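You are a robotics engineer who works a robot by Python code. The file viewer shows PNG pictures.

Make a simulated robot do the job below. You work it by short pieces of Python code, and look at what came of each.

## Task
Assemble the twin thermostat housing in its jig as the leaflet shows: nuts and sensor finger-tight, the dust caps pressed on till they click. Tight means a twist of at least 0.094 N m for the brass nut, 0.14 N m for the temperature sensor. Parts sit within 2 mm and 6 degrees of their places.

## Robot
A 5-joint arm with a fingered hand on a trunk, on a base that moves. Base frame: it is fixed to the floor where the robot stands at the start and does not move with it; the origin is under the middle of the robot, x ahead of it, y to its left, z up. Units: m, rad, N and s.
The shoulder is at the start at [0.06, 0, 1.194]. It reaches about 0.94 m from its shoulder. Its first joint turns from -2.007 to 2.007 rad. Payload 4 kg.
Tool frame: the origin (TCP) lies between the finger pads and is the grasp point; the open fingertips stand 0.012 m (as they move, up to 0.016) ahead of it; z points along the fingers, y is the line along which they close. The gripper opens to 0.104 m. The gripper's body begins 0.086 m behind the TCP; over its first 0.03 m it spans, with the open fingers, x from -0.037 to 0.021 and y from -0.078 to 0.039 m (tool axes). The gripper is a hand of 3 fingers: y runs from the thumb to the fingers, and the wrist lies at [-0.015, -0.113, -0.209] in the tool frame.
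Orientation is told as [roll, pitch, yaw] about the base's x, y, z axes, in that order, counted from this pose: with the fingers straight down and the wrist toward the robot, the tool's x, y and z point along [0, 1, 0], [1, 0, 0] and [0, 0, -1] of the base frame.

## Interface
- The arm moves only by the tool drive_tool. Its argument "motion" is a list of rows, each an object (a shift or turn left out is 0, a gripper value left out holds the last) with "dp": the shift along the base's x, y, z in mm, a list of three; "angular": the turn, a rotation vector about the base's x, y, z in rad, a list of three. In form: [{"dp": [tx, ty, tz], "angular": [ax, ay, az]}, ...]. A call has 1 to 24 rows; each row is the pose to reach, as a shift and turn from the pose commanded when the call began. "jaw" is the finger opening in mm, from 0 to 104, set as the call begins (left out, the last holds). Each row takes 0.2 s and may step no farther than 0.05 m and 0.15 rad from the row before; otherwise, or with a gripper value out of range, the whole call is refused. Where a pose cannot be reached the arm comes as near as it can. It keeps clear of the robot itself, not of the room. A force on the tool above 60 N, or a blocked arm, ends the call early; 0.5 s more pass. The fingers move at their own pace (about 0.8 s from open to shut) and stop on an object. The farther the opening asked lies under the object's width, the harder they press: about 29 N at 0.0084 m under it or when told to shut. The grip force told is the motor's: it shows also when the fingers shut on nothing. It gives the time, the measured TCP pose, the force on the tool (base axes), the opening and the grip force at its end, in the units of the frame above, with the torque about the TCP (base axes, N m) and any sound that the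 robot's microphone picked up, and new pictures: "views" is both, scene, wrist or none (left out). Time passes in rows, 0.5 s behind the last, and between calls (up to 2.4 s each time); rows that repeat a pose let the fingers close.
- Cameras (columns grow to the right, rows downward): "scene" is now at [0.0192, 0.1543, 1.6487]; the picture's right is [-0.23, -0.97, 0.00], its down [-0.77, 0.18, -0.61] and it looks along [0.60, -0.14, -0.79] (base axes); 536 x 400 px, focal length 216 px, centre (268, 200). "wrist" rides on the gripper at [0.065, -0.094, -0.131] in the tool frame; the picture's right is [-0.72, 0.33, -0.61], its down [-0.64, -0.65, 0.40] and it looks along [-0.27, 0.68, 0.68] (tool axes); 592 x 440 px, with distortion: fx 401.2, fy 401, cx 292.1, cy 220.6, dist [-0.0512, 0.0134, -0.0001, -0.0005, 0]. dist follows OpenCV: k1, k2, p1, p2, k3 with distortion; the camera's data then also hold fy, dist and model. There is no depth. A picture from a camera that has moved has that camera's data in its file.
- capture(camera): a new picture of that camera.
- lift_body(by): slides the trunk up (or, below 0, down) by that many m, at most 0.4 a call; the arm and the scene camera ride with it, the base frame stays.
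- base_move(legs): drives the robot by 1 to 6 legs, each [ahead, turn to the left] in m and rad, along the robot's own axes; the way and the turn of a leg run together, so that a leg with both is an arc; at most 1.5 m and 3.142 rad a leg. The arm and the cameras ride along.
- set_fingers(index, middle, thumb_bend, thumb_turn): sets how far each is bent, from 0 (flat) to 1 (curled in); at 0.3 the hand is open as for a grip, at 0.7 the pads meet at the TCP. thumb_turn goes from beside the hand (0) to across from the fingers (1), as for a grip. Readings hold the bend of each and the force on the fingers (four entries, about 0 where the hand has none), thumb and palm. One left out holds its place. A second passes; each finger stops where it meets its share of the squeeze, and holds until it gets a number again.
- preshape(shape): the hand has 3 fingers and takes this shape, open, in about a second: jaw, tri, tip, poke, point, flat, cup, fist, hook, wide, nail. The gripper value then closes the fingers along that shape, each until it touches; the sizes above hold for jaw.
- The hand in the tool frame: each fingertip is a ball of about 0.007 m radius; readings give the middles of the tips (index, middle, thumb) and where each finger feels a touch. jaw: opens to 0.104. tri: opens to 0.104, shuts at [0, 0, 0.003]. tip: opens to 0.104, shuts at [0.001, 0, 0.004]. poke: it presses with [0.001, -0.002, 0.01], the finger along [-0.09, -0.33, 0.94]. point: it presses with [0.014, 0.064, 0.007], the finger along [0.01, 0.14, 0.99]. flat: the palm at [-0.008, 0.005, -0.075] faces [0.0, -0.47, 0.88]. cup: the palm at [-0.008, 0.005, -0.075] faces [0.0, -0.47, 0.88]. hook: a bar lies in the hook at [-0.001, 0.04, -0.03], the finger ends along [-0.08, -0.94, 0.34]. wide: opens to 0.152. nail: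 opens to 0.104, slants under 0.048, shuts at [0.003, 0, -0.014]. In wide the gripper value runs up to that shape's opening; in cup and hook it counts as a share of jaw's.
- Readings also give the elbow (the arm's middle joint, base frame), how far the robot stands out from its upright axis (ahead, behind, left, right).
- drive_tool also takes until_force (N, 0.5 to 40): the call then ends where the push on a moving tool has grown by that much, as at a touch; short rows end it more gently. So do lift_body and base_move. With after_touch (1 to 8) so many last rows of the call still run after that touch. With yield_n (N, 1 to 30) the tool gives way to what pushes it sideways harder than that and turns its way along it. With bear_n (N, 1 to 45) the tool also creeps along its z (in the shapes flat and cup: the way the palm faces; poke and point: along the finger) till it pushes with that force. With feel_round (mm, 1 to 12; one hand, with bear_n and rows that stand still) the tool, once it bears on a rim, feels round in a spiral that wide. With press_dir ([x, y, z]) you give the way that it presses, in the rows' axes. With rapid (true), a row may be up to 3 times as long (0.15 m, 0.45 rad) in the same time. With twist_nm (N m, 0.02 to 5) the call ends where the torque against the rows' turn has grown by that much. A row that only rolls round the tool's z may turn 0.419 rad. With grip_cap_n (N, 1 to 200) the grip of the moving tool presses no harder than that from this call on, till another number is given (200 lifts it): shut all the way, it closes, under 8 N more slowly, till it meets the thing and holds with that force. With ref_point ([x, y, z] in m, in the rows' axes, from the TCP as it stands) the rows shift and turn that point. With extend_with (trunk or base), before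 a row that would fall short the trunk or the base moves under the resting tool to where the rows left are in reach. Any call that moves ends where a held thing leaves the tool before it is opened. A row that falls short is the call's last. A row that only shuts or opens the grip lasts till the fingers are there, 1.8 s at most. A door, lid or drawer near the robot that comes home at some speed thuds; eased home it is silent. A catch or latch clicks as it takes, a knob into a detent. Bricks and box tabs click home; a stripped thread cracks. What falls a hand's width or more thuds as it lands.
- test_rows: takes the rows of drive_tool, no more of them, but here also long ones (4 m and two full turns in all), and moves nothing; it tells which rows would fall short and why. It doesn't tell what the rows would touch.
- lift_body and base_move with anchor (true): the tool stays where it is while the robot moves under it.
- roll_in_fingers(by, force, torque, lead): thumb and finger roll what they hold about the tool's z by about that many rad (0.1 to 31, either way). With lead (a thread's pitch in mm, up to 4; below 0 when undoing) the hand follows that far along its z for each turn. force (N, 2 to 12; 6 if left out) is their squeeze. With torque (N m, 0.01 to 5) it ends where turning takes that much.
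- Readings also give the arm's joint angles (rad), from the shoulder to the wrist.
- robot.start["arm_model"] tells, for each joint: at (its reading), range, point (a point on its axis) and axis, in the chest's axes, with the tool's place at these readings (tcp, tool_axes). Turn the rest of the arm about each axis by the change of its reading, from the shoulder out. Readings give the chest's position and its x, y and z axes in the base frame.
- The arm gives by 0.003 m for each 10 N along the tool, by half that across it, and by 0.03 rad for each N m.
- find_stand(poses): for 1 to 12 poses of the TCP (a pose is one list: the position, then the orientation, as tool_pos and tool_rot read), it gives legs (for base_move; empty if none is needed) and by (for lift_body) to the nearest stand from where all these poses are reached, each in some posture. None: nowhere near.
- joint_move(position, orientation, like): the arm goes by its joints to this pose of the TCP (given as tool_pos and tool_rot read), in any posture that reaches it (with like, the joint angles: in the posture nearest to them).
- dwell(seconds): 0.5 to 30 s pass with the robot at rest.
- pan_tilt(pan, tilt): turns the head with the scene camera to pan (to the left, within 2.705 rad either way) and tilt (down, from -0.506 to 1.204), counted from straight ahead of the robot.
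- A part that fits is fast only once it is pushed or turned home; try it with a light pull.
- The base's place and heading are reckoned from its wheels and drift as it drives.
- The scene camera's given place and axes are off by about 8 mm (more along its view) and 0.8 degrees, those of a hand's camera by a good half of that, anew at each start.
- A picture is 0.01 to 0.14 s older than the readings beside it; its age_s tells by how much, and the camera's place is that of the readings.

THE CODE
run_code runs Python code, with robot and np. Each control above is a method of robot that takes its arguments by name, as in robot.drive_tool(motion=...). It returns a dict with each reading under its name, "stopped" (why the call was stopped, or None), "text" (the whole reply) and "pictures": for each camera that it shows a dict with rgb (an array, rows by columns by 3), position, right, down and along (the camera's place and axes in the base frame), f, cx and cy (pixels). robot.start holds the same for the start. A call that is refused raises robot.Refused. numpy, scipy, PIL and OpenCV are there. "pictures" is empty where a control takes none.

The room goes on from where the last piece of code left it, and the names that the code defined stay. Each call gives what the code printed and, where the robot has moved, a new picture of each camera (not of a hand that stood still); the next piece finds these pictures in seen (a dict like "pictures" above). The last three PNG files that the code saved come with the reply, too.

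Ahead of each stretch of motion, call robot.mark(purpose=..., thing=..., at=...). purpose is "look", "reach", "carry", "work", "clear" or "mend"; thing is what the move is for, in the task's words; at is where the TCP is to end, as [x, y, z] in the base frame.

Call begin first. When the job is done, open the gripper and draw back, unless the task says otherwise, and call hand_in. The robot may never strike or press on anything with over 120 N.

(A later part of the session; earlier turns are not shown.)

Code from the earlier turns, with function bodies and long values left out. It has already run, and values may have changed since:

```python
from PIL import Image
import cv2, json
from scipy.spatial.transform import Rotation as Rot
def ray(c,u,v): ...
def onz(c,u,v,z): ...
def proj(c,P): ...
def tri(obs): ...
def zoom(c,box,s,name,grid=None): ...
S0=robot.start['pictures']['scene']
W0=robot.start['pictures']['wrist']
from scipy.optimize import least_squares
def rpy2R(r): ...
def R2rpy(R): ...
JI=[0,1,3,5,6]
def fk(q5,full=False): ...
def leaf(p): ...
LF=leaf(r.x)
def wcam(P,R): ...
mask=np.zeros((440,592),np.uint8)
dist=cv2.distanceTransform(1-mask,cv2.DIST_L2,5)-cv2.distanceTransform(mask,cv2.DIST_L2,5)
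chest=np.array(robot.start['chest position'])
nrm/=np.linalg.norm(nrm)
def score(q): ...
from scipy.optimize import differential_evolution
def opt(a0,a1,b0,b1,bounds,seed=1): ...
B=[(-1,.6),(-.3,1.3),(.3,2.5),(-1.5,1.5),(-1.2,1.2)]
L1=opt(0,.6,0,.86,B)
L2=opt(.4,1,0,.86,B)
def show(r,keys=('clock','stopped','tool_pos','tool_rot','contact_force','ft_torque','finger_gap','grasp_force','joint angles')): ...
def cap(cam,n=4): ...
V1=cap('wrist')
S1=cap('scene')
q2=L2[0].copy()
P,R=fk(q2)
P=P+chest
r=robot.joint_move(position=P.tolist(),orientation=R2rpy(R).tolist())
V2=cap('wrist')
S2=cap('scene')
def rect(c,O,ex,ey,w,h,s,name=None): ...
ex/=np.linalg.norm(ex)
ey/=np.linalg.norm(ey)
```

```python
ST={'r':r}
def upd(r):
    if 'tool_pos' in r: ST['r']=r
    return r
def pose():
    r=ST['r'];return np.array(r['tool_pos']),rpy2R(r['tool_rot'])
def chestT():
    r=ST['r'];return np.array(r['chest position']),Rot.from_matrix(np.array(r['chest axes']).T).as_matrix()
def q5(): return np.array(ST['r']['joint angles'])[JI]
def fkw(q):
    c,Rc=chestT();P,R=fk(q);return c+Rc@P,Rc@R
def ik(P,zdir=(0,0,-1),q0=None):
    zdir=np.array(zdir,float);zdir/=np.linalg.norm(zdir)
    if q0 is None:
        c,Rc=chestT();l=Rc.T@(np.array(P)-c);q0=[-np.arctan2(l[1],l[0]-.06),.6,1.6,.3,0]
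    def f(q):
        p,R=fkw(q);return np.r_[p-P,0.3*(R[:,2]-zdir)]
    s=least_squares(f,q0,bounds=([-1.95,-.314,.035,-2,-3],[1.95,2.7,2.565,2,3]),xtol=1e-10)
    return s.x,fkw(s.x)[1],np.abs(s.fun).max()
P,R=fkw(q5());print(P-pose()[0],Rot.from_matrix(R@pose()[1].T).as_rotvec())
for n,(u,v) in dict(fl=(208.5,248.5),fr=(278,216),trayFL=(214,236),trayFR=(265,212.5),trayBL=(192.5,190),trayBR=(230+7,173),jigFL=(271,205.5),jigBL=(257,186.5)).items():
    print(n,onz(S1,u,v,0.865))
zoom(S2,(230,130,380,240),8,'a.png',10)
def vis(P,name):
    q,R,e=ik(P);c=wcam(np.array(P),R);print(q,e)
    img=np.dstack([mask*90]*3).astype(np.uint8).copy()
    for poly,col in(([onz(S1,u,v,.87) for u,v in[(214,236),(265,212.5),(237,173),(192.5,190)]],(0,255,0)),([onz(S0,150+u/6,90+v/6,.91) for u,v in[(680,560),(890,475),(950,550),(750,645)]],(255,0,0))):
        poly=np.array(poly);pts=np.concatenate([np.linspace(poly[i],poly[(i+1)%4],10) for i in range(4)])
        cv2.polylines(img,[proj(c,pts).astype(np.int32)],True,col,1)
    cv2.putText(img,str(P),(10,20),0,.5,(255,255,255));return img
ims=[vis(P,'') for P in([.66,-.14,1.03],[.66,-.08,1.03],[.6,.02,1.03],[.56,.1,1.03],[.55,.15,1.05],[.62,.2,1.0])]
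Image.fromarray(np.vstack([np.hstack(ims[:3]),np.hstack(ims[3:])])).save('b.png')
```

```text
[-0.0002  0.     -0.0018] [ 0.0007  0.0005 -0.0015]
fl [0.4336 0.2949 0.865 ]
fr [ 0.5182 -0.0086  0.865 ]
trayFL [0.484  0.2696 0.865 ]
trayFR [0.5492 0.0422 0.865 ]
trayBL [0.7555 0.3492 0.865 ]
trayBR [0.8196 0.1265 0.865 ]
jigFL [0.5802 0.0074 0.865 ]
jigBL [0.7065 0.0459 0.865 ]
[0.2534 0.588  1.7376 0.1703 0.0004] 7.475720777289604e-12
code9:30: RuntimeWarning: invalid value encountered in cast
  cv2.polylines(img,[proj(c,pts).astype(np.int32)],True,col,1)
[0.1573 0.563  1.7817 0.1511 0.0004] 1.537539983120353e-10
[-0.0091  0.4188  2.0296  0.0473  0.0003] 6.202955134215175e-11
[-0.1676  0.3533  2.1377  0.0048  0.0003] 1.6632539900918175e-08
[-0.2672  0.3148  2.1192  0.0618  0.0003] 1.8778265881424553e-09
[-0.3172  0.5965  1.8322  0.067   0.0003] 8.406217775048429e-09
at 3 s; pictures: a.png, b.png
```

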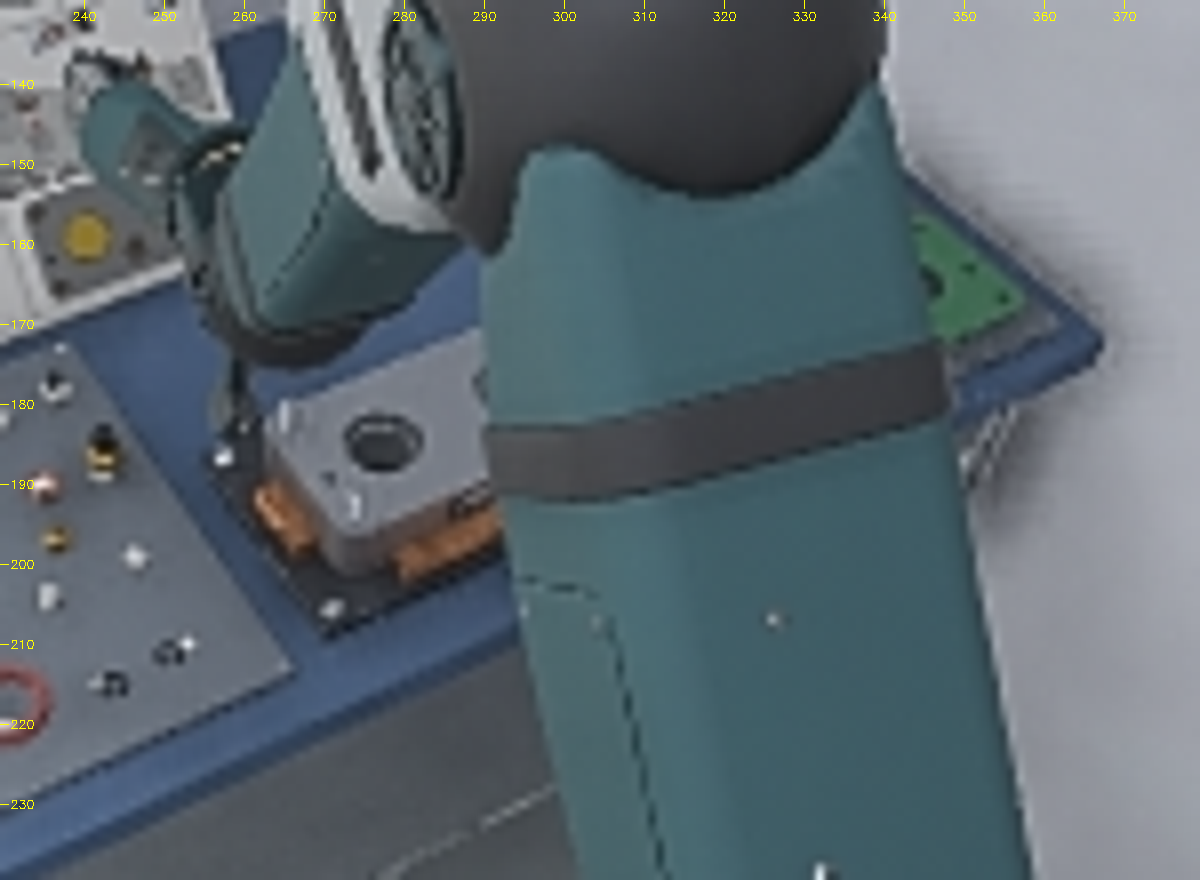

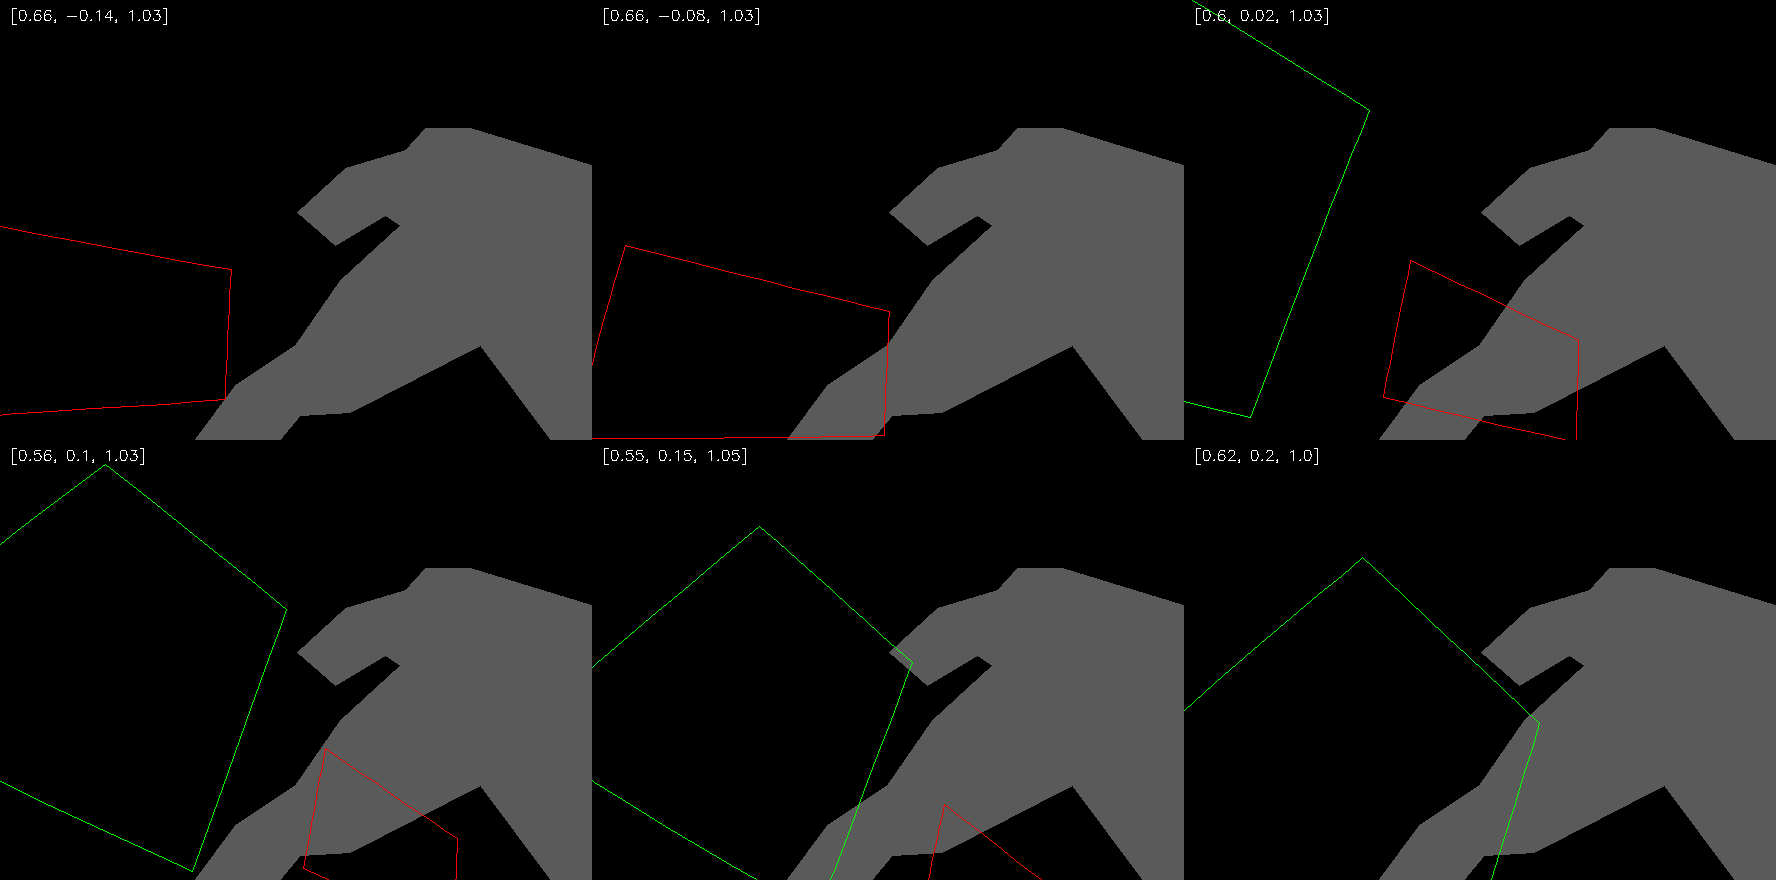

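```python
VIEWS={}
def view(name,n=4):
    c=cap('wrist',n);P,R=pose();c['P']=P;c['R']=R;c['r']=ST['r'];VIEWS[name]=c;return c
V2['P'],V2['R']=pose();VIEWS['V2']=V2
V1['P'],V1['R']=np.array([0.7151,0.1894,1.0774]),rpy2R([-0.876,-0.25,1.018]);VIEWS['V1']=V1
PA=np.array([.625,-.11,1.03]);q,R,e=ik(PA)
robot.mark(purpose='look',thing='the housing in its jig',at=PA.tolist())
r=upd(robot.joint_move(position=PA.tolist(),orientation=R2rpy(R).tolist()));show(r)
A=view('A');zoom(A,(0,0,592,440),2.5,'a.png',50)
SA=cap('scene');zoom(SA,(180,130,380,260),7,'b.png',10)
```

```text
{'clock': 5.1, 'stopped': None, 'tool_pos': [0.6249, -0.1097, 1.0296], 'tool_rot': [0.004, -0.001, -0.223], 'contact_force': [-0.3, -0.1, 0.6], 'ft_torque': [-0.02, 0.01, 0.0], 'finger_gap': 0.1036, 'grasp_force': 0.1, 'joint angles': [0.218, 0.496, 0.0, 1.904, 0.0, 0.094, 0.007]}
at 5 s; pictures: scene, wrist, a.png, b.png
```

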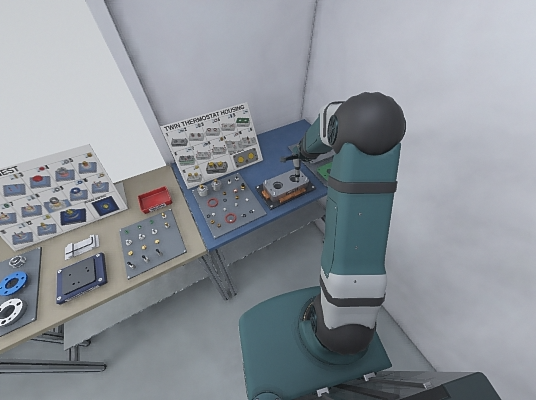

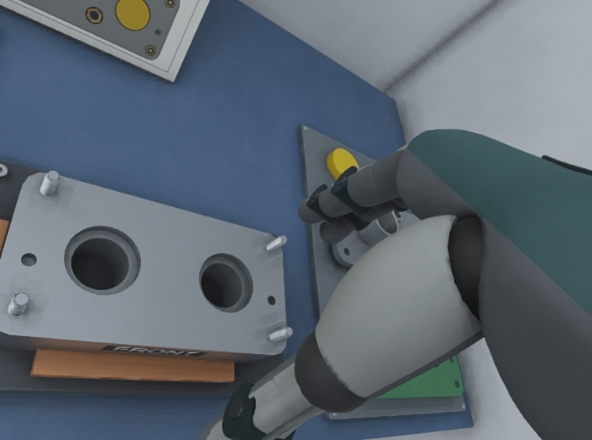

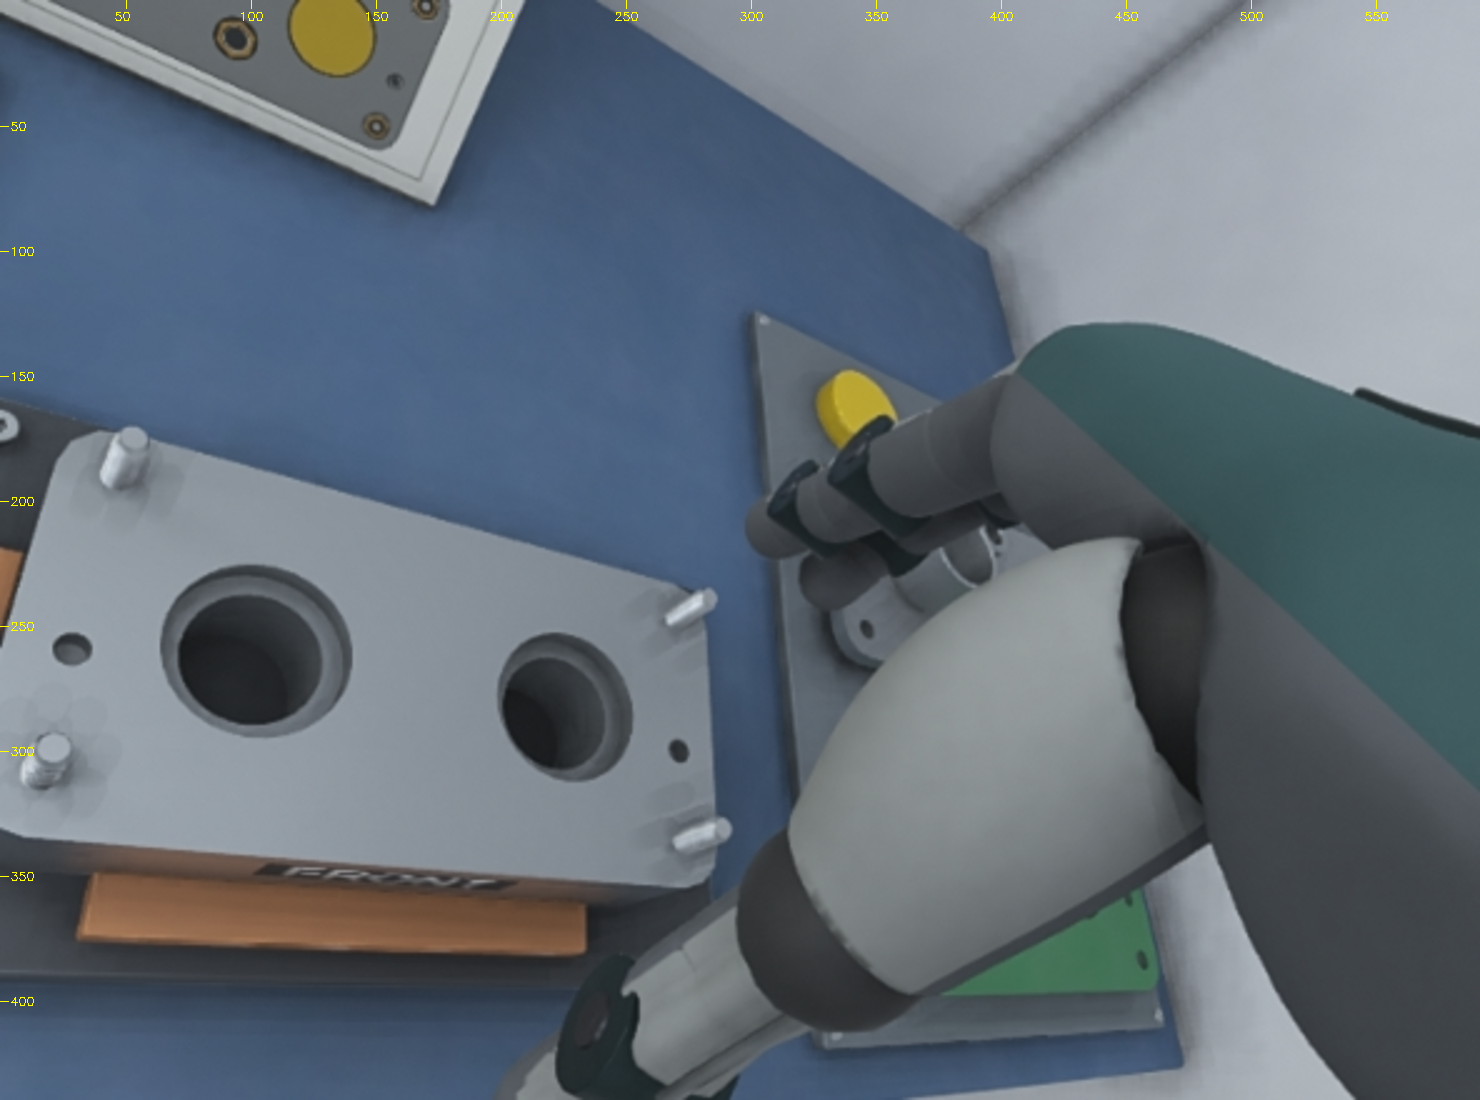

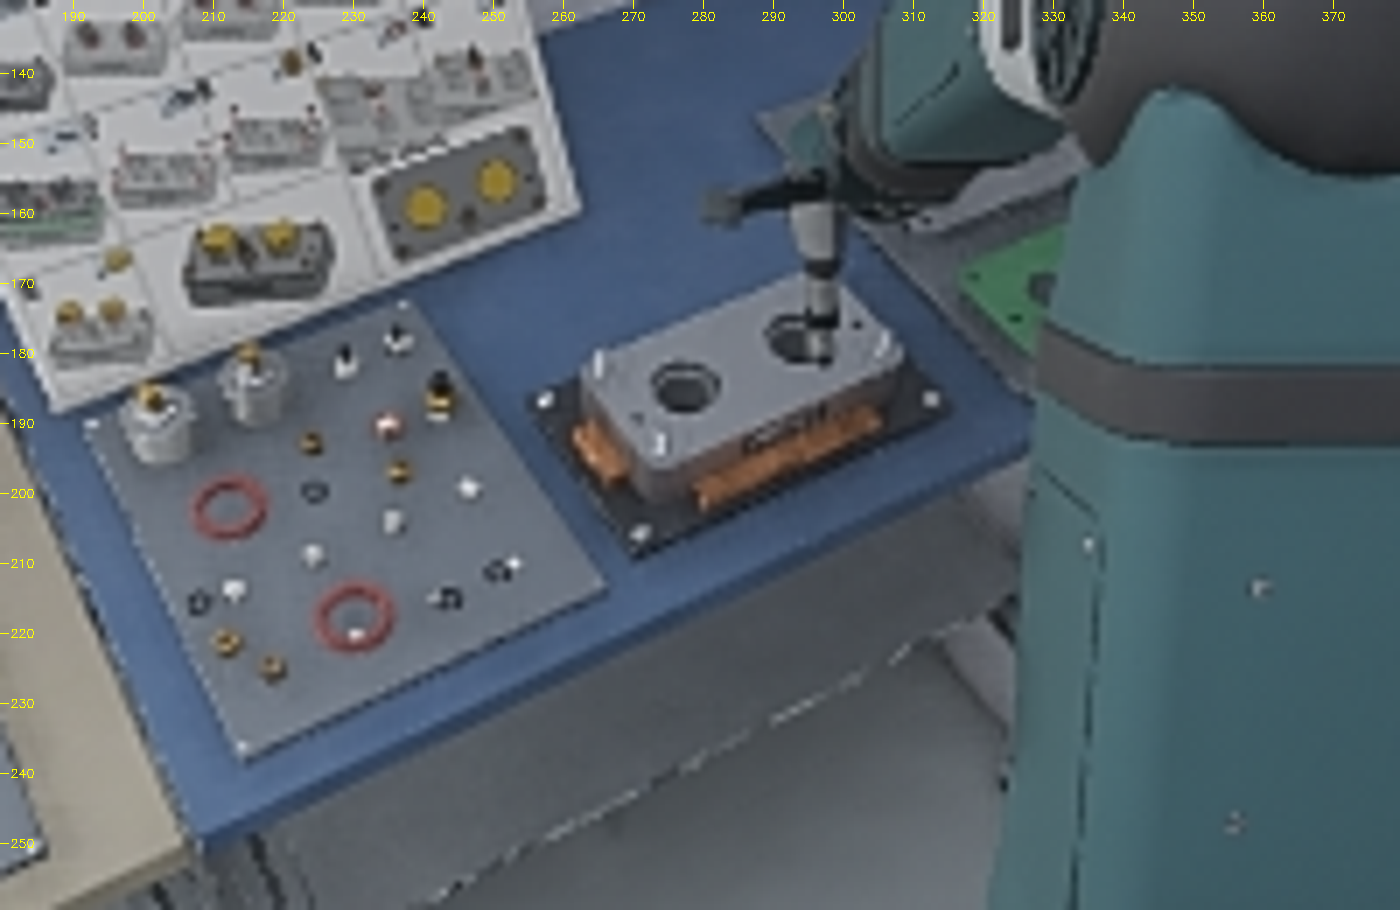

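```python
def mkrows(pts,zdirs=None):
    P0,_=pose();q,Rb,e=ik(P0,ST.get('z',(0,0,-1)));rows=[]
    for i,p in enumerate(pts):
        q,R,e=ik(p,ST.get('z',(0,0,-1)) if zdirs is None else zdirs[i],q)
        assert e<5e-4,('reach',p,e)
        rows.append({'dp':((np.array(p)-P0)*1000).round(2).tolist(),'angular':Rot.from_matrix(R@Rb.T).as_rotvec().round(5).tolist()})
    return rows
def path(wps,v=0.035,blend=0.025,nmin=1):
    W=np.array([pose()[0]]+[np.array(w,float) for w in wps]);D=[W[0]]
    for i in range(1,len(W)-1):
        a,b=W[i-1]-W[i],W[i+1]-W[i];la,lb=np.linalg.norm(a),np.linalg.norm(b)
        if min(la,lb)<1e-5: continue
        s=W[i]+a/la*min(blend,la*.5);e=W[i]+b/lb*min(blend,lb*.5)
        D+=[(1-t)**2*s+2*t*(1-t)*W[i]+t*t*e for t in np.linspace(0,1,9)]
    D=np.array(D+[W[-1]]);s=np.r_[0,np.cumsum(np.linalg.norm(np.diff(D,axis=0),axis=1))]
    L=s[-1];n=int(min(24,max(nmin,np.ceil(L/v+ (1.5 if L>.02 else 0)))))
    w=np.ones(n)
    if n>=3: w[0]=.5;w[-1]=.35
    if n>=5: w[-2]=.75
    t=np.cumsum(w)/w.sum()*L
    return np.stack([np.interp(t,s,D[:,k]) for k in range(3)],1)
def drive(pts,quiet=False,**kw):
    r=upd(robot.drive_tool(motion=mkrows(pts),**kw))
    if not quiet: rep(r)
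    return r
def rep(r):
    std={'clock','tool_pos','tool_rot','contact_force','ft_torque','finger_gap','grasp_force','shape','bend','finger forces','fingertips','joint angles','elbow','trunk travel left (down, up)','robot x, y, heading','stands out','chest position','chest axes','head pan, tilt'}
    ex=[l for l in r['text'].split('\n') if l.split(':')[0] not in std]
    print('t',r['clock'],'P',r['tool_pos'],'rot',r['tool_rot'],'F',r['contact_force'],'T',r['ft_torque'],'gap',r['finger_gap'],'g',r['grasp_force'],*ex)
def go(*wps,v=0.035,blend=0.025,nmin=1,**kw): return drive(path(wps,v,blend,nmin),**kw)
robot.mark(purpose='look',thing='the housing and the parts tray',at=[.53,.13,1.02])
go([.57,-.01,1.02]);B=view('B')
go([.53,.13,1.02]);C=view('C')
zoom(B,(0,0,400,440),3,'a.png',50);zoom(C,(0,0,400,440),3,'b.png',50)
```

```text
t 6.4 P [0.5698, -0.0113, 1.0202] rot [-0.001, -0.005, -0.05] F [0.0, 0.0, -0.3] T [0.01, -0.01, 0.01] gap 0.1036 g 0.1 joints allow a turn about the tool's z of: [0.0, 0.0]
t 8.1 P [0.529, 0.1305, 1.0212] rot [-0.004, -0.003, 0.243] F [0.0, 0.5, 0.0] T [-0.01, 0.01, -0.01] gap 0.1036 g 0.0 joints allow a turn about the tool's z of: [0.0, 0.0]
at 8 s; pictures: scene, wrist, a.png, b.png
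```

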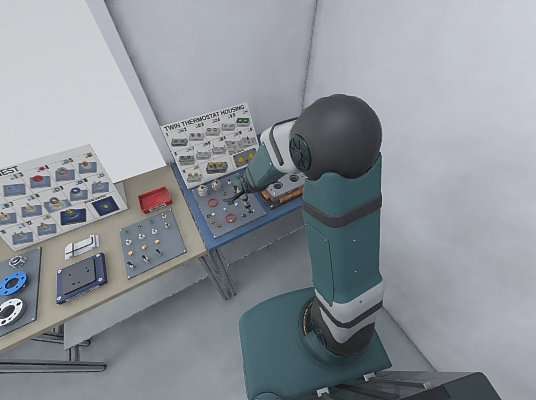

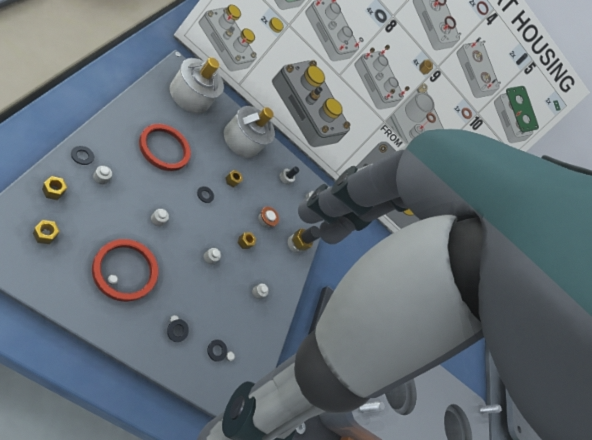

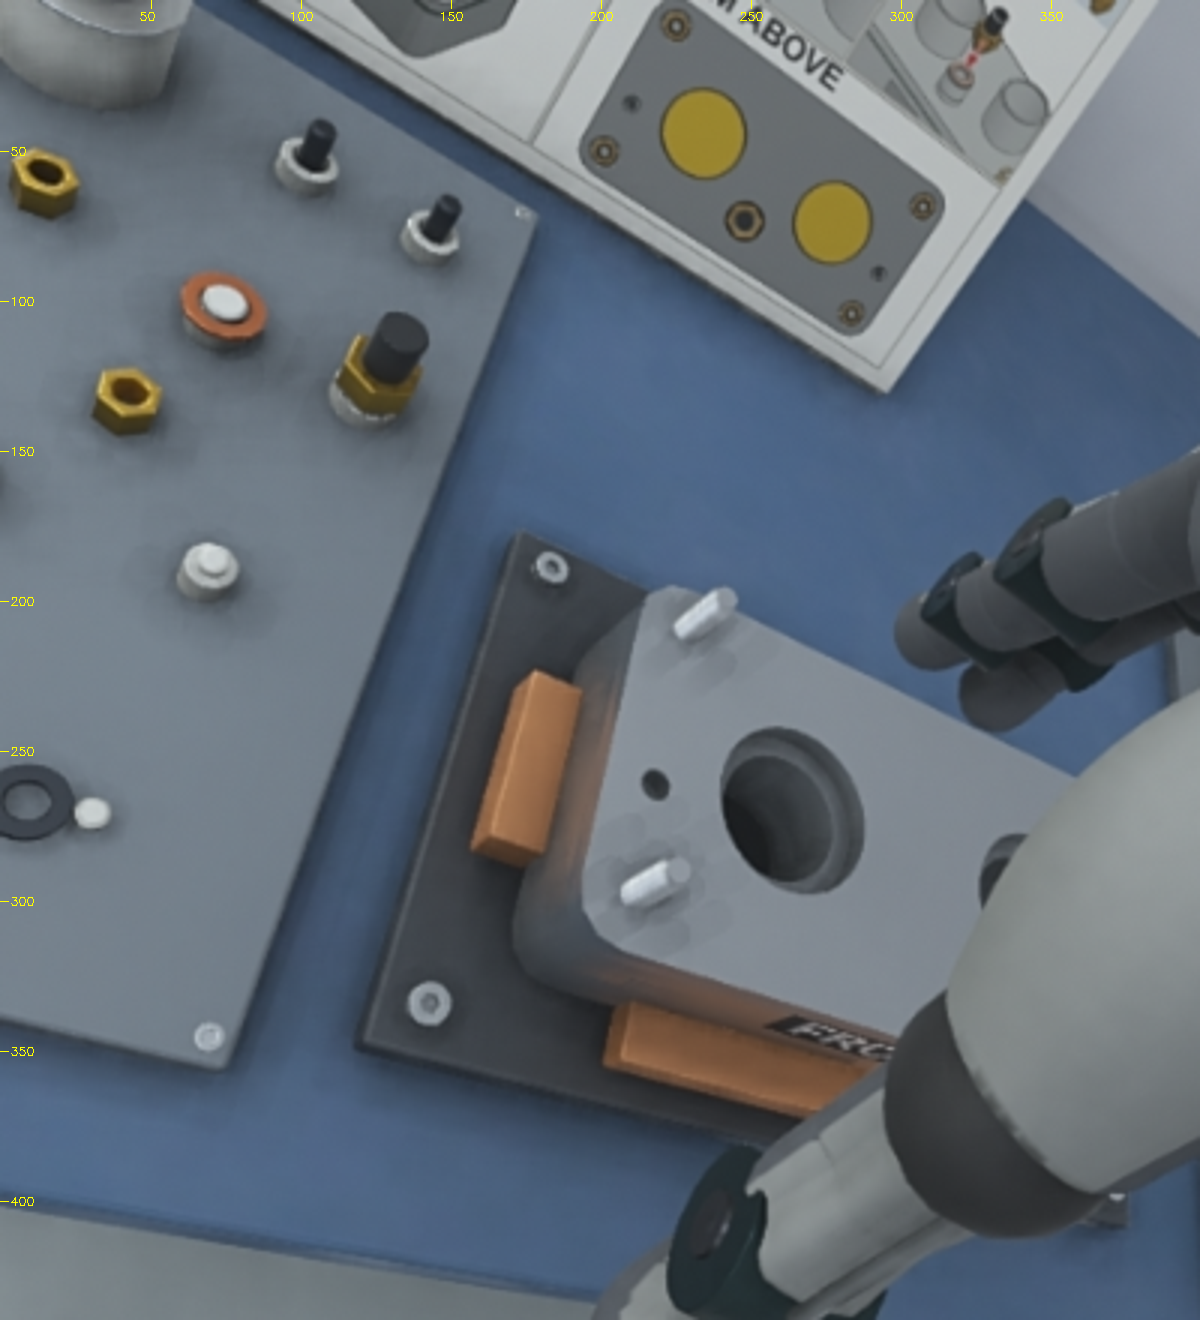

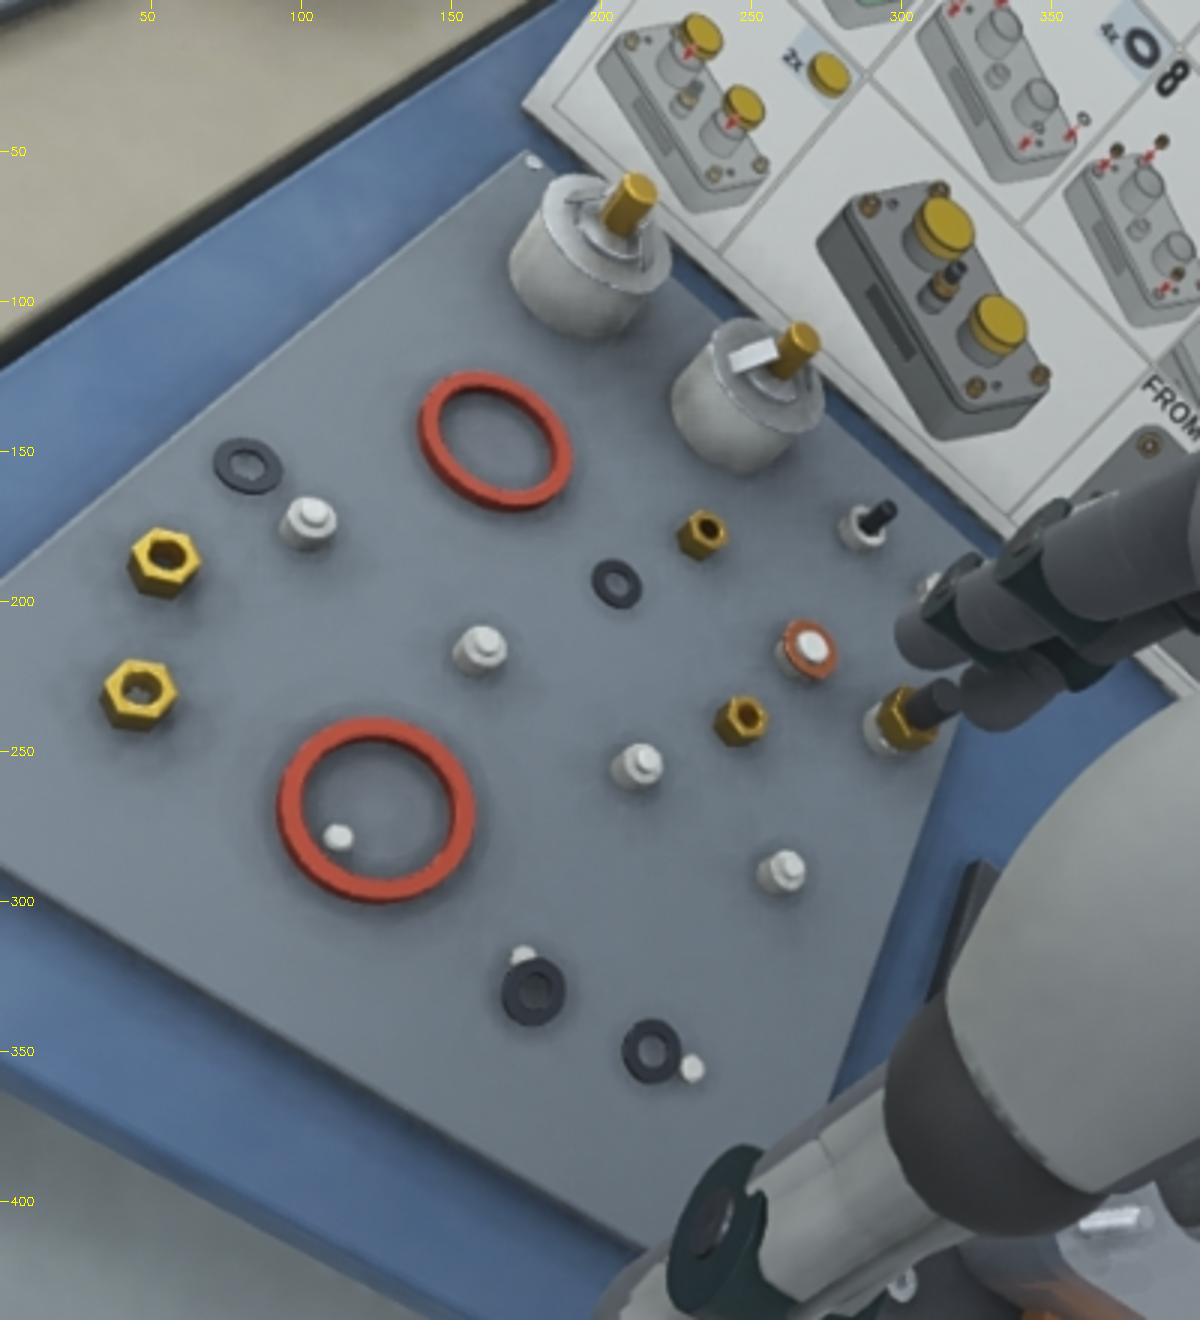

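```python
print(W0.keys(), ST['r'].keys())
for k,c in VIEWS.items():
    print(k, c['R'].T@(c['position']-c['P']), (c['R'].T@c['along']), (c['R'].T@c['right']))
CAM0=dict(p=np.mean([c['R'].T@(c['position']-c['P']) for c in VIEWS.values()],0),R=Rot.from_matrix([c['R'].T@np.array([c['right'],c['down'],c['along']]).T for c in VIEWS.values()]).mean().as_matrix())
print(CAM0)
```

```text
dict_keys(['position', 'right', 'down', 'along', 'f', 'cx', 'cy', 'fy', 'dist', 'model', 'age_s', 'rgb']) dict_keys(['stopped', 'text', 'clock', 'tool_pos', 'tool_rot', 'contact_force', 'ft_torque', 'finger_gap', 'grasp_force', 'shape', 'bend', 'finger forces', 'fingertips', 'joint angles', 'elbow', "joints allow a turn about the tool's z of", 'trunk travel left (down, up)', 'robot x, y, heading', 'stands out', 'chest position', 'chest axes', 'head pan, tilt', 'pictures'])
V2 [ 0.0664 -0.093  -0.1298] [-0.2696  0.6818  0.68  ] [-0.7195  0.3268 -0.6129]
V1 [ 0.0663 -0.0954 -0.1287] [-0.2673  0.6858  0.6771] [-0.7202  0.3246 -0.6131]
A [ 0.0656 -0.0933 -0.1302] [-0.2687  0.684   0.6782] [-0.7201  0.325  -0.6131]
B [ 0.0649 -0.0941 -0.1306] [-0.2675  0.6834  0.6794] [-0.7185  0.3283 -0.6131]
C [ 0.0651 -0.0932 -0.1286] [-0.2654  0.6827  0.6809] [-0.7209  0.3284 -0.6101]
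{'p': array([ 0.0657, -0.0938, -0.1296]), 'R': array([[-0.7198, -0.6404, -0.2677],
       [ 0.3266, -0.6528,  0.6835],
       [-0.6125,  0.4046,  0.6791]])}
at 8 s; pictures: none, as the robot has not moved
```

```python
for i in range(4):
    r=robot.capture(camera='wrist');c=r['pictures']['wrist']
    print(r.get('clock'),r.get('tool_pos'),r.get('tool_rot'),r.get('joint angles'),r.get('chest position'),c['position'],c['along'])
print(r['text'])
for k,c in VIEWS.items():
    if 'r' in c:
        rr=c['r'];P,R=fk(np.array(rr['joint angles'])[JI]);Rc=Rot.from_matrix(np.array(rr['chest axes']).T).as_matrix();P=Rc@P+rr['chest position'];R=Rc@R
        Rk=np.array([c['right'],c['down'],c['along']]).T@CAM0['R'].T
        print(k,rr['chest position'],'fk-tool',(P-c['P'])*1000,Rot.from_matrix(R@c['R'].T).as_rotvec(),'cam-tool',(c['position']-Rk@CAM0['p']-c['P'])*1000,Rot.from_matrix(Rk@c['R'].T).as_rotvec())
```

```text
None None None None None [0.4224 0.1717 1.1493] [ 0.7291 -0.0955 -0.6778]
None None None None None [0.4224 0.1717 1.1493] [ 0.7291 -0.0955 -0.6778]
None None None None None [0.4224 0.1717 1.1493] [ 0.7291 -0.0955 -0.6778]
None None None None None [0.4224 0.1717 1.1493] [ 0.7291 -0.0955 -0.6778]
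taken
A [-0.0007, -0.0003, 1.1932] fk-tool [-0.5335 -0.1454 -0.8883] [ 0.0001 -0.0007 -0.0004] cam-tool [ 0.5314 -0.358   0.7554] [-0.0005 -0.0011 -0.0012]
B [-0.001, -0.0001, 1.1932] fk-tool [-0.7914  0.0382 -0.3777] [-0.0003  0.      0.0006] cam-tool [-0.3731 -0.7538  1.0332] [-0.0013  0.001   0.0016]
C [-0.0009, -0.0003, 1.1932] fk-tool [-0.1594 -0.0171 -1.8869] [ 0.0025  0.0017 -0.0004] cam-tool [ 0.4947 -0.0188 -1.2777] [0.0019 0.0022 0.001 ]
at 8 s; pictures: none, as the robot has not moved
```

```python
LOG=[]
def fkr(rr):
    P,R=fk(np.array(rr['joint angles'])[JI]);Rc=Rot.from_matrix(np.array(rr['chest axes']).T).as_matrix()
    return Rc@P+rr['chest position'],Rc@R
def upd(r):
    if 'tool_pos' in r:
        ST['r']=r;LOG.append({k:v for k,v in r.items() if k!='pictures'})
    return r
V1['r']={'tool_pos':[0.7151,0.1894,1.0774],'tool_rot':[-0.876,-0.25,1.018],'joint angles':[-0.307,0.621,0,1.869,0,-0.565,-0.916],'chest position':[-0.0008,0,1.1932],'chest axes':[[1,0,-0.0001],[0,1,-0.0002],[0.0001,0.0002,1]]}
V2['r']={'tool_pos':[0.7469,0.0347,1.0697],'tool_rot':[-0.978,-0.23,0.85],'joint angles':[-0.082,0.665,0,1.866,0,-0.658,-1.007],'chest position':[-0.0008,0,1.1932],'chest axes':[[1,0,-0.0001],[0,1,-0.0002],[0.0001,0.0002,1]]}
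LOG+=[c['r'] for c in VIEWS.values()]
for c in VIEWS.values(): c['raw']=(np.array(c['position']),np.array([c['right'],c['down'],c['along']]).T)
BIAS={}
def setbias():
    d=[];w=[]
    for rr in LOG:
        P,R=fkr(rr);d.append(R.T@(np.array(rr['tool_pos'])-P));w.append(Rot.from_matrix(R.T@rpy2R(rr['tool_rot'])).as_rotvec())
    BIAS['p']=np.mean(d,0);BIAS['w']=np.mean(w,0);return np.std(d,0),np.std(w,0)
print(setbias(),BIAS)
def fused(rr,raw=None):
    P,R=fkr(rr);P=P+R@BIAS['p'];R=R@Rot.from_rotvec(BIAS['w']).as_matrix()
    Ps=[P,np.array(rr['tool_pos'])];Rs_=[R,rpy2R(rr['tool_rot'])];w=[1.5,1]
    if raw is not None:
        Rk=raw[1]@CAM0['R'].T;Ps.append(raw[0]-Rk@CAM0['p']);Rs_.append(Rk);w.append(1)
    return np.average(Ps,0,w),Rot.from_matrix(Rs_).mean(w).as_matrix()
CAM_T=dict(p=CAM0['p'].copy(),R=CAM0['R'].copy())
def setcam(c,P=None,R=None):
    if P is None: P,R=c['P'],c['R']
    M=R@CAM_T['R'];c.update(position=P+R@CAM_T['p'],right=M[:,0],down=M[:,1],along=M[:,2])
for c in VIEWS.values():
    c['P'],c['R']=fused(c['r'],c['raw']);c['P0'],c['R0']=c['P'],c['R'];setcam(c)
PL=dict(O=LF[3]-ex*.02+ey*.0,ex=ex,ey=ey)
ims=[rect(VIEWS[k],PL['O'],ex,ey,.45,.32,1200) for k in('V1','V2','A','B','C')]
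Image.fromarray(np.vstack([np.hstack(ims[:3]),np.hstack(ims[3:]+[(ims[0]//2+ims[4]//2)])])).save('a.png')
```

```text
(array([0.0007, 0.0006, 0.0005]), array([0.001 , 0.0011, 0.0008])) {'p': array([-0.0005,  0.0008, -0.0011]), 'w': array([-0.0001, -0.0009, -0.0001])}
at 8 s; pictures: a.png
```

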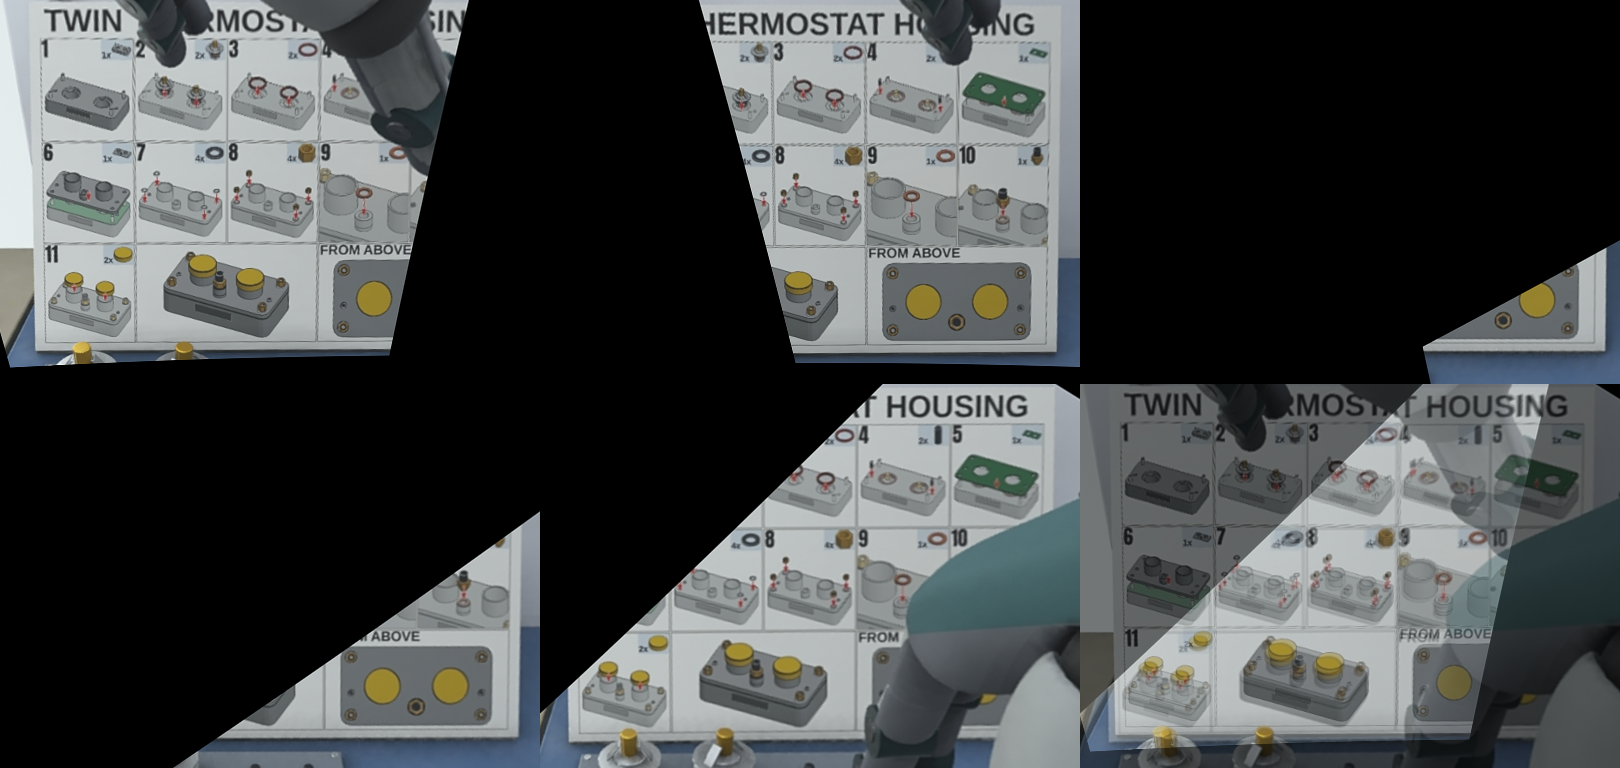

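```python
def validmask(c,O,ex,ey,w,h,s):
    c2=dict(c);m=(dist>6).astype(np.float32)*255;m[:3]=0;m[-3:]=0;m[:,:3]=0;m[:,-3:]=0;c2['rgb']=m
    return rect(c2,O,ex,ey,w,h,s)>200
def track_leaf(search=16):
    s=1600;O,ex,ey=PL['O'],PL['ex'],PL['ey'];G={};M={}
    for k in('V1','V2','A','B','C'):
        G[k]=cv2.GaussianBlur(rect(VIEWS[k],O,ex,ey,.45,.32,s).astype(np.float32).mean(2),(0,0),1.0);M[k]=validmask(VIEWS[k],O,ex,ey,.45,.32,s)
    T=[];h=15;used=np.zeros(G['A'].shape,np.uint8)
    for ref in('V2','V1','B'):
        m=cv2.erode(M[ref].astype(np.uint8),np.ones((2*h+3,2*h+3)))*(1-used);m[int(.275*s):]=0;m[:,:int(.04*s)]=0;m[:,int(.42*s):]=0;m[:40]=0
        cs=cv2.goodFeaturesToTrack(G[ref],150,.03,16,mask=m,blockSize=9)
        for (x,y) in (cs.reshape(-1,2).astype(int) if cs is not None else []):
            cv2.circle(used,(int(x),int(y)),14,1,-1)
            t=G[ref][y-h:y+h+1,x-h:x+h+1];obs={ref:proj(VIEWS[ref],O+x/s*ex+y/s*ey)[0]}
            for k in G:
                if k==ref: continue
                H=h+search
                if y-H<0 or x-H<0 or y+H>=G[k].shape[0] or x+H>=G[k].shape[1]: continue
                res=cv2.matchTemplate(G[k][y-H:y+H+1,x-H:x+H+1],t,cv2.TM_CCOEFF_NORMED);j,i=np.unravel_index(res.argmax(),res.shape)
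                if res.max()<.9 or min(i,j)==0 or max(i,j)==2*search: continue
                dx=i-search+.5*(res[j,i-1]-res[j,i+1])/(res[j,i-1]-2*res[j,i]+res[j,i+1]);dy=j-search+.5*(res[j-1,i]-res[j+1,i])/(res[j-1,i]-2*res[j,i]+res[j+1,i])
                X,Y=int(x+dx),int(y+dy)
                if not M[k][Y-h:Y+h+1,X-h:X+h+1].all(): continue
                obs[k]=proj(VIEWS[k],O+(x+dx)/s*ex+(y+dy)/s*ey)[0]
            if len(obs)>1: T.append(obs)
    return T
KM=np.array([[401.2,0,292.1],[0,401,220.6],[0,0,1]]);DI=np.array(W0['dist'],float)
def nrmz(uv): 
    p=cv2.undistortPoints(np.array(uv,float).reshape(-1,1,2),KM,DI).reshape(-1,2);return np.c_[p,np.ones(len(p))]
def BA(T,TIP=(),sp=.0004,sr=.0007,spx=.3):
    ks=sorted({k for o in T for k in o});ki={k:i for i,k in enumerate(ks)}
    pi=np.array([i for i,o in enumerate(T) for k in o]);vi=np.array([ki[k] for o in T for k in o]);N=nrmz([o[k] for o in T for k in o])
    def unpack(x):
        p=CAM0['p']+x[:3];Rm=CAM0['R']@Rot.from_rotvec(x[3:6]).as_matrix();d=x[6:].reshape(-1,6)
        Ps=np.array([VIEWS[k]['P0'] for k in ks])+d[:,:3];Rs_=Rot.from_rotvec(d[:,3:]).as_matrix()@np.array([VIEWS[k]['R0'] for k in ks])
        return p,Rm,d,Ps,Rs_
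    def f(x,full=False):
        p,Rm,d,Ps,Rs_=unpack(x);Cp=(Ps+Rs_@p)[vi];CR=(Rs_@Rm)[vi]
        D=np.einsum('nij,nj->ni',CR,N);D/=np.linalg.norm(D,axis=1)[:,None];M=np.eye(3)-D[:,:,None]*D[:,None,:]
        w=np.ones(len(pi))
        for it in range(2):
            A_=np.zeros((len(T),3,3));b=np.zeros((len(T),3));np.add.at(A_,pi,M*w[:,None,None]);np.add.at(b,pi,np.einsum('nij,nj->ni',M,Cp)*w[:,None])
            X=np.linalg.solve(A_,b[...,None])[...,0];w=1/((X[pi]-Cp)**2).sum(1)
        Y=np.einsum('nji,nj->ni',CR,X[pi]-Cp);e=(Y[:,:2]/Y[:,2:]-N[:,:2])*401
        if full: return X,e
        et=[]
        for Pt,uv,sg in TIP:
            Y=Rm.T@(np.array(Pt)-p);et+=list((Y[:2]/Y[2]-nrmz([uv])[0,:2])*401/sg)
        er=e.ravel()/spx;er=er/(1+(er/2)**2)**.25
        return np.r_[er,et,x[:3]/.004,x[3:6]/.008,(d[:,:3]/sp).ravel(),(d[:,3:]/sr).ravel()]
    s=least_squares(f,np.zeros(6+6*len(ks)),x_scale=.001)
    p,Rm,d,Ps,Rs_=unpack(s.x);CAM_T.update(p=p,R=Rm)
    for c in VIEWS.values(): setcam(c)
    for k,P,R in zip(ks,Ps,Rs_): VIEWS[k]['P'],VIEWS[k]['R']=P,R;setcam(VIEWS[k])
    X,e=f(s.x,True);cov=np.linalg.inv(s.jac.T@s.jac)
    print('mount',s.x[:6]*1000,'sd',np.sqrt(np.diag(cov))[:6]*1000,'rms',e.std(),len(T));print(dict(zip(ks,(d*1000).round(1).tolist())))
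    return X,e,pi
for it in range(3):
    T=track_leaf(16 if it==0 else 6);X,e,pi=BA(T)
    m=np.median(X,0);n=np.linalg.svd(X-X.mean(0))[2][2];good=np.abs((X-X.mean(0))@n)<.003;m=X[good].mean(0);n=np.linalg.svd(X[good]-m)[2][2]
    print('plane',n,((X[good]-m)@n).std())
    PL['O']=PL['O']-n*((PL['O']-m)@n)
    for k in('ex','ey'): PL[k]=PL[k]-n*(PL[k]@n);PL[k]/=np.linalg.norm(PL[k])
TL=T
c=wcam(np.zeros(3),np.eye(3));print(proj(c,ST['r']['fingertips']))
zoom(VIEWS['A'],(285,185,365,255),12,'a.png',5)
```

```text
mount [ 2.1141  2.4142  0.4656  3.2055 -1.2745  2.8978] sd [1.7398 1.7811 2.1503 1.7616 1.8528 1.3318] rms 0.06461151770309358 158
{'A': [-0.1, 0.1, -0.1, 0.0, 0.1, 0.1], 'B': [-0.1, 0.3, -0.4, -0.6, 0.3, 0.7], 'C': [0.1, -0.5, 0.5, 1.0, -0.4, -1.2], 'V1': [-0.5, 0.4, -0.4, -0.5, 0.2, 0.7], 'V2': [0.6, -0.3, 0.3, 0.0, -0.3, -0.7]}
plane [-0.8235 -0.2687  0.4996] 0.0008781061999628316
mount [ 1.8271  2.2646  0.4177  3.5699 -1.4023  2.9759] sd [1.7631 1.8038 2.1896 1.8167 1.9306 1.3652] rms 0.05255345907099234 141
{'A': [-0.0, 0.1, -0.1, 0.0, 0.1, 0.1], 'B': [-0.2, 0.3, -0.4, -0.4, 0.4, 0.7], 'C': [0.1, -0.5, 0.5, 0.9, -0.4, -1.1], 'V1': [-0.6, 0.4, -0.4, -0.5, 0.3, 0.7], 'V2': [0.6, -0.3, 0.3, -0.1, -0.4, -0.6]}
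plane [-0.8221 -0.2689  0.5018] 0.0008679600372599734
mount [ 1.8961  2.1453  0.8516  4.3022 -0.7271  3.0718] sd [1.7516 1.7837 2.1803 1.789  1.8717 1.3382] rms 0.05087889377983135 149
{'A': [-0.0, 0.1, -0.1, 0.0, 0.1, 0.1], 'B': [-0.2, 0.2, -0.3, -0.5, 0.4, 0.6], 'C': [0.2, -0.5, 0.5, 0.9, -0.3, -1.0], 'V1': [-0.6, 0.5, -0.4, -0.4, 0.2, 0.7], 'V2': [0.6, -0.3, 0.3, -0.0, -0.3, -0.6]}
plane [-0.823  -0.2708  0.4994] 0.0008256967063797177
[[315.8536 212.9392]
 [337.5408 232.7883]
 [228.9356 453.6054]]
at 8 s; pictures: a.png
```

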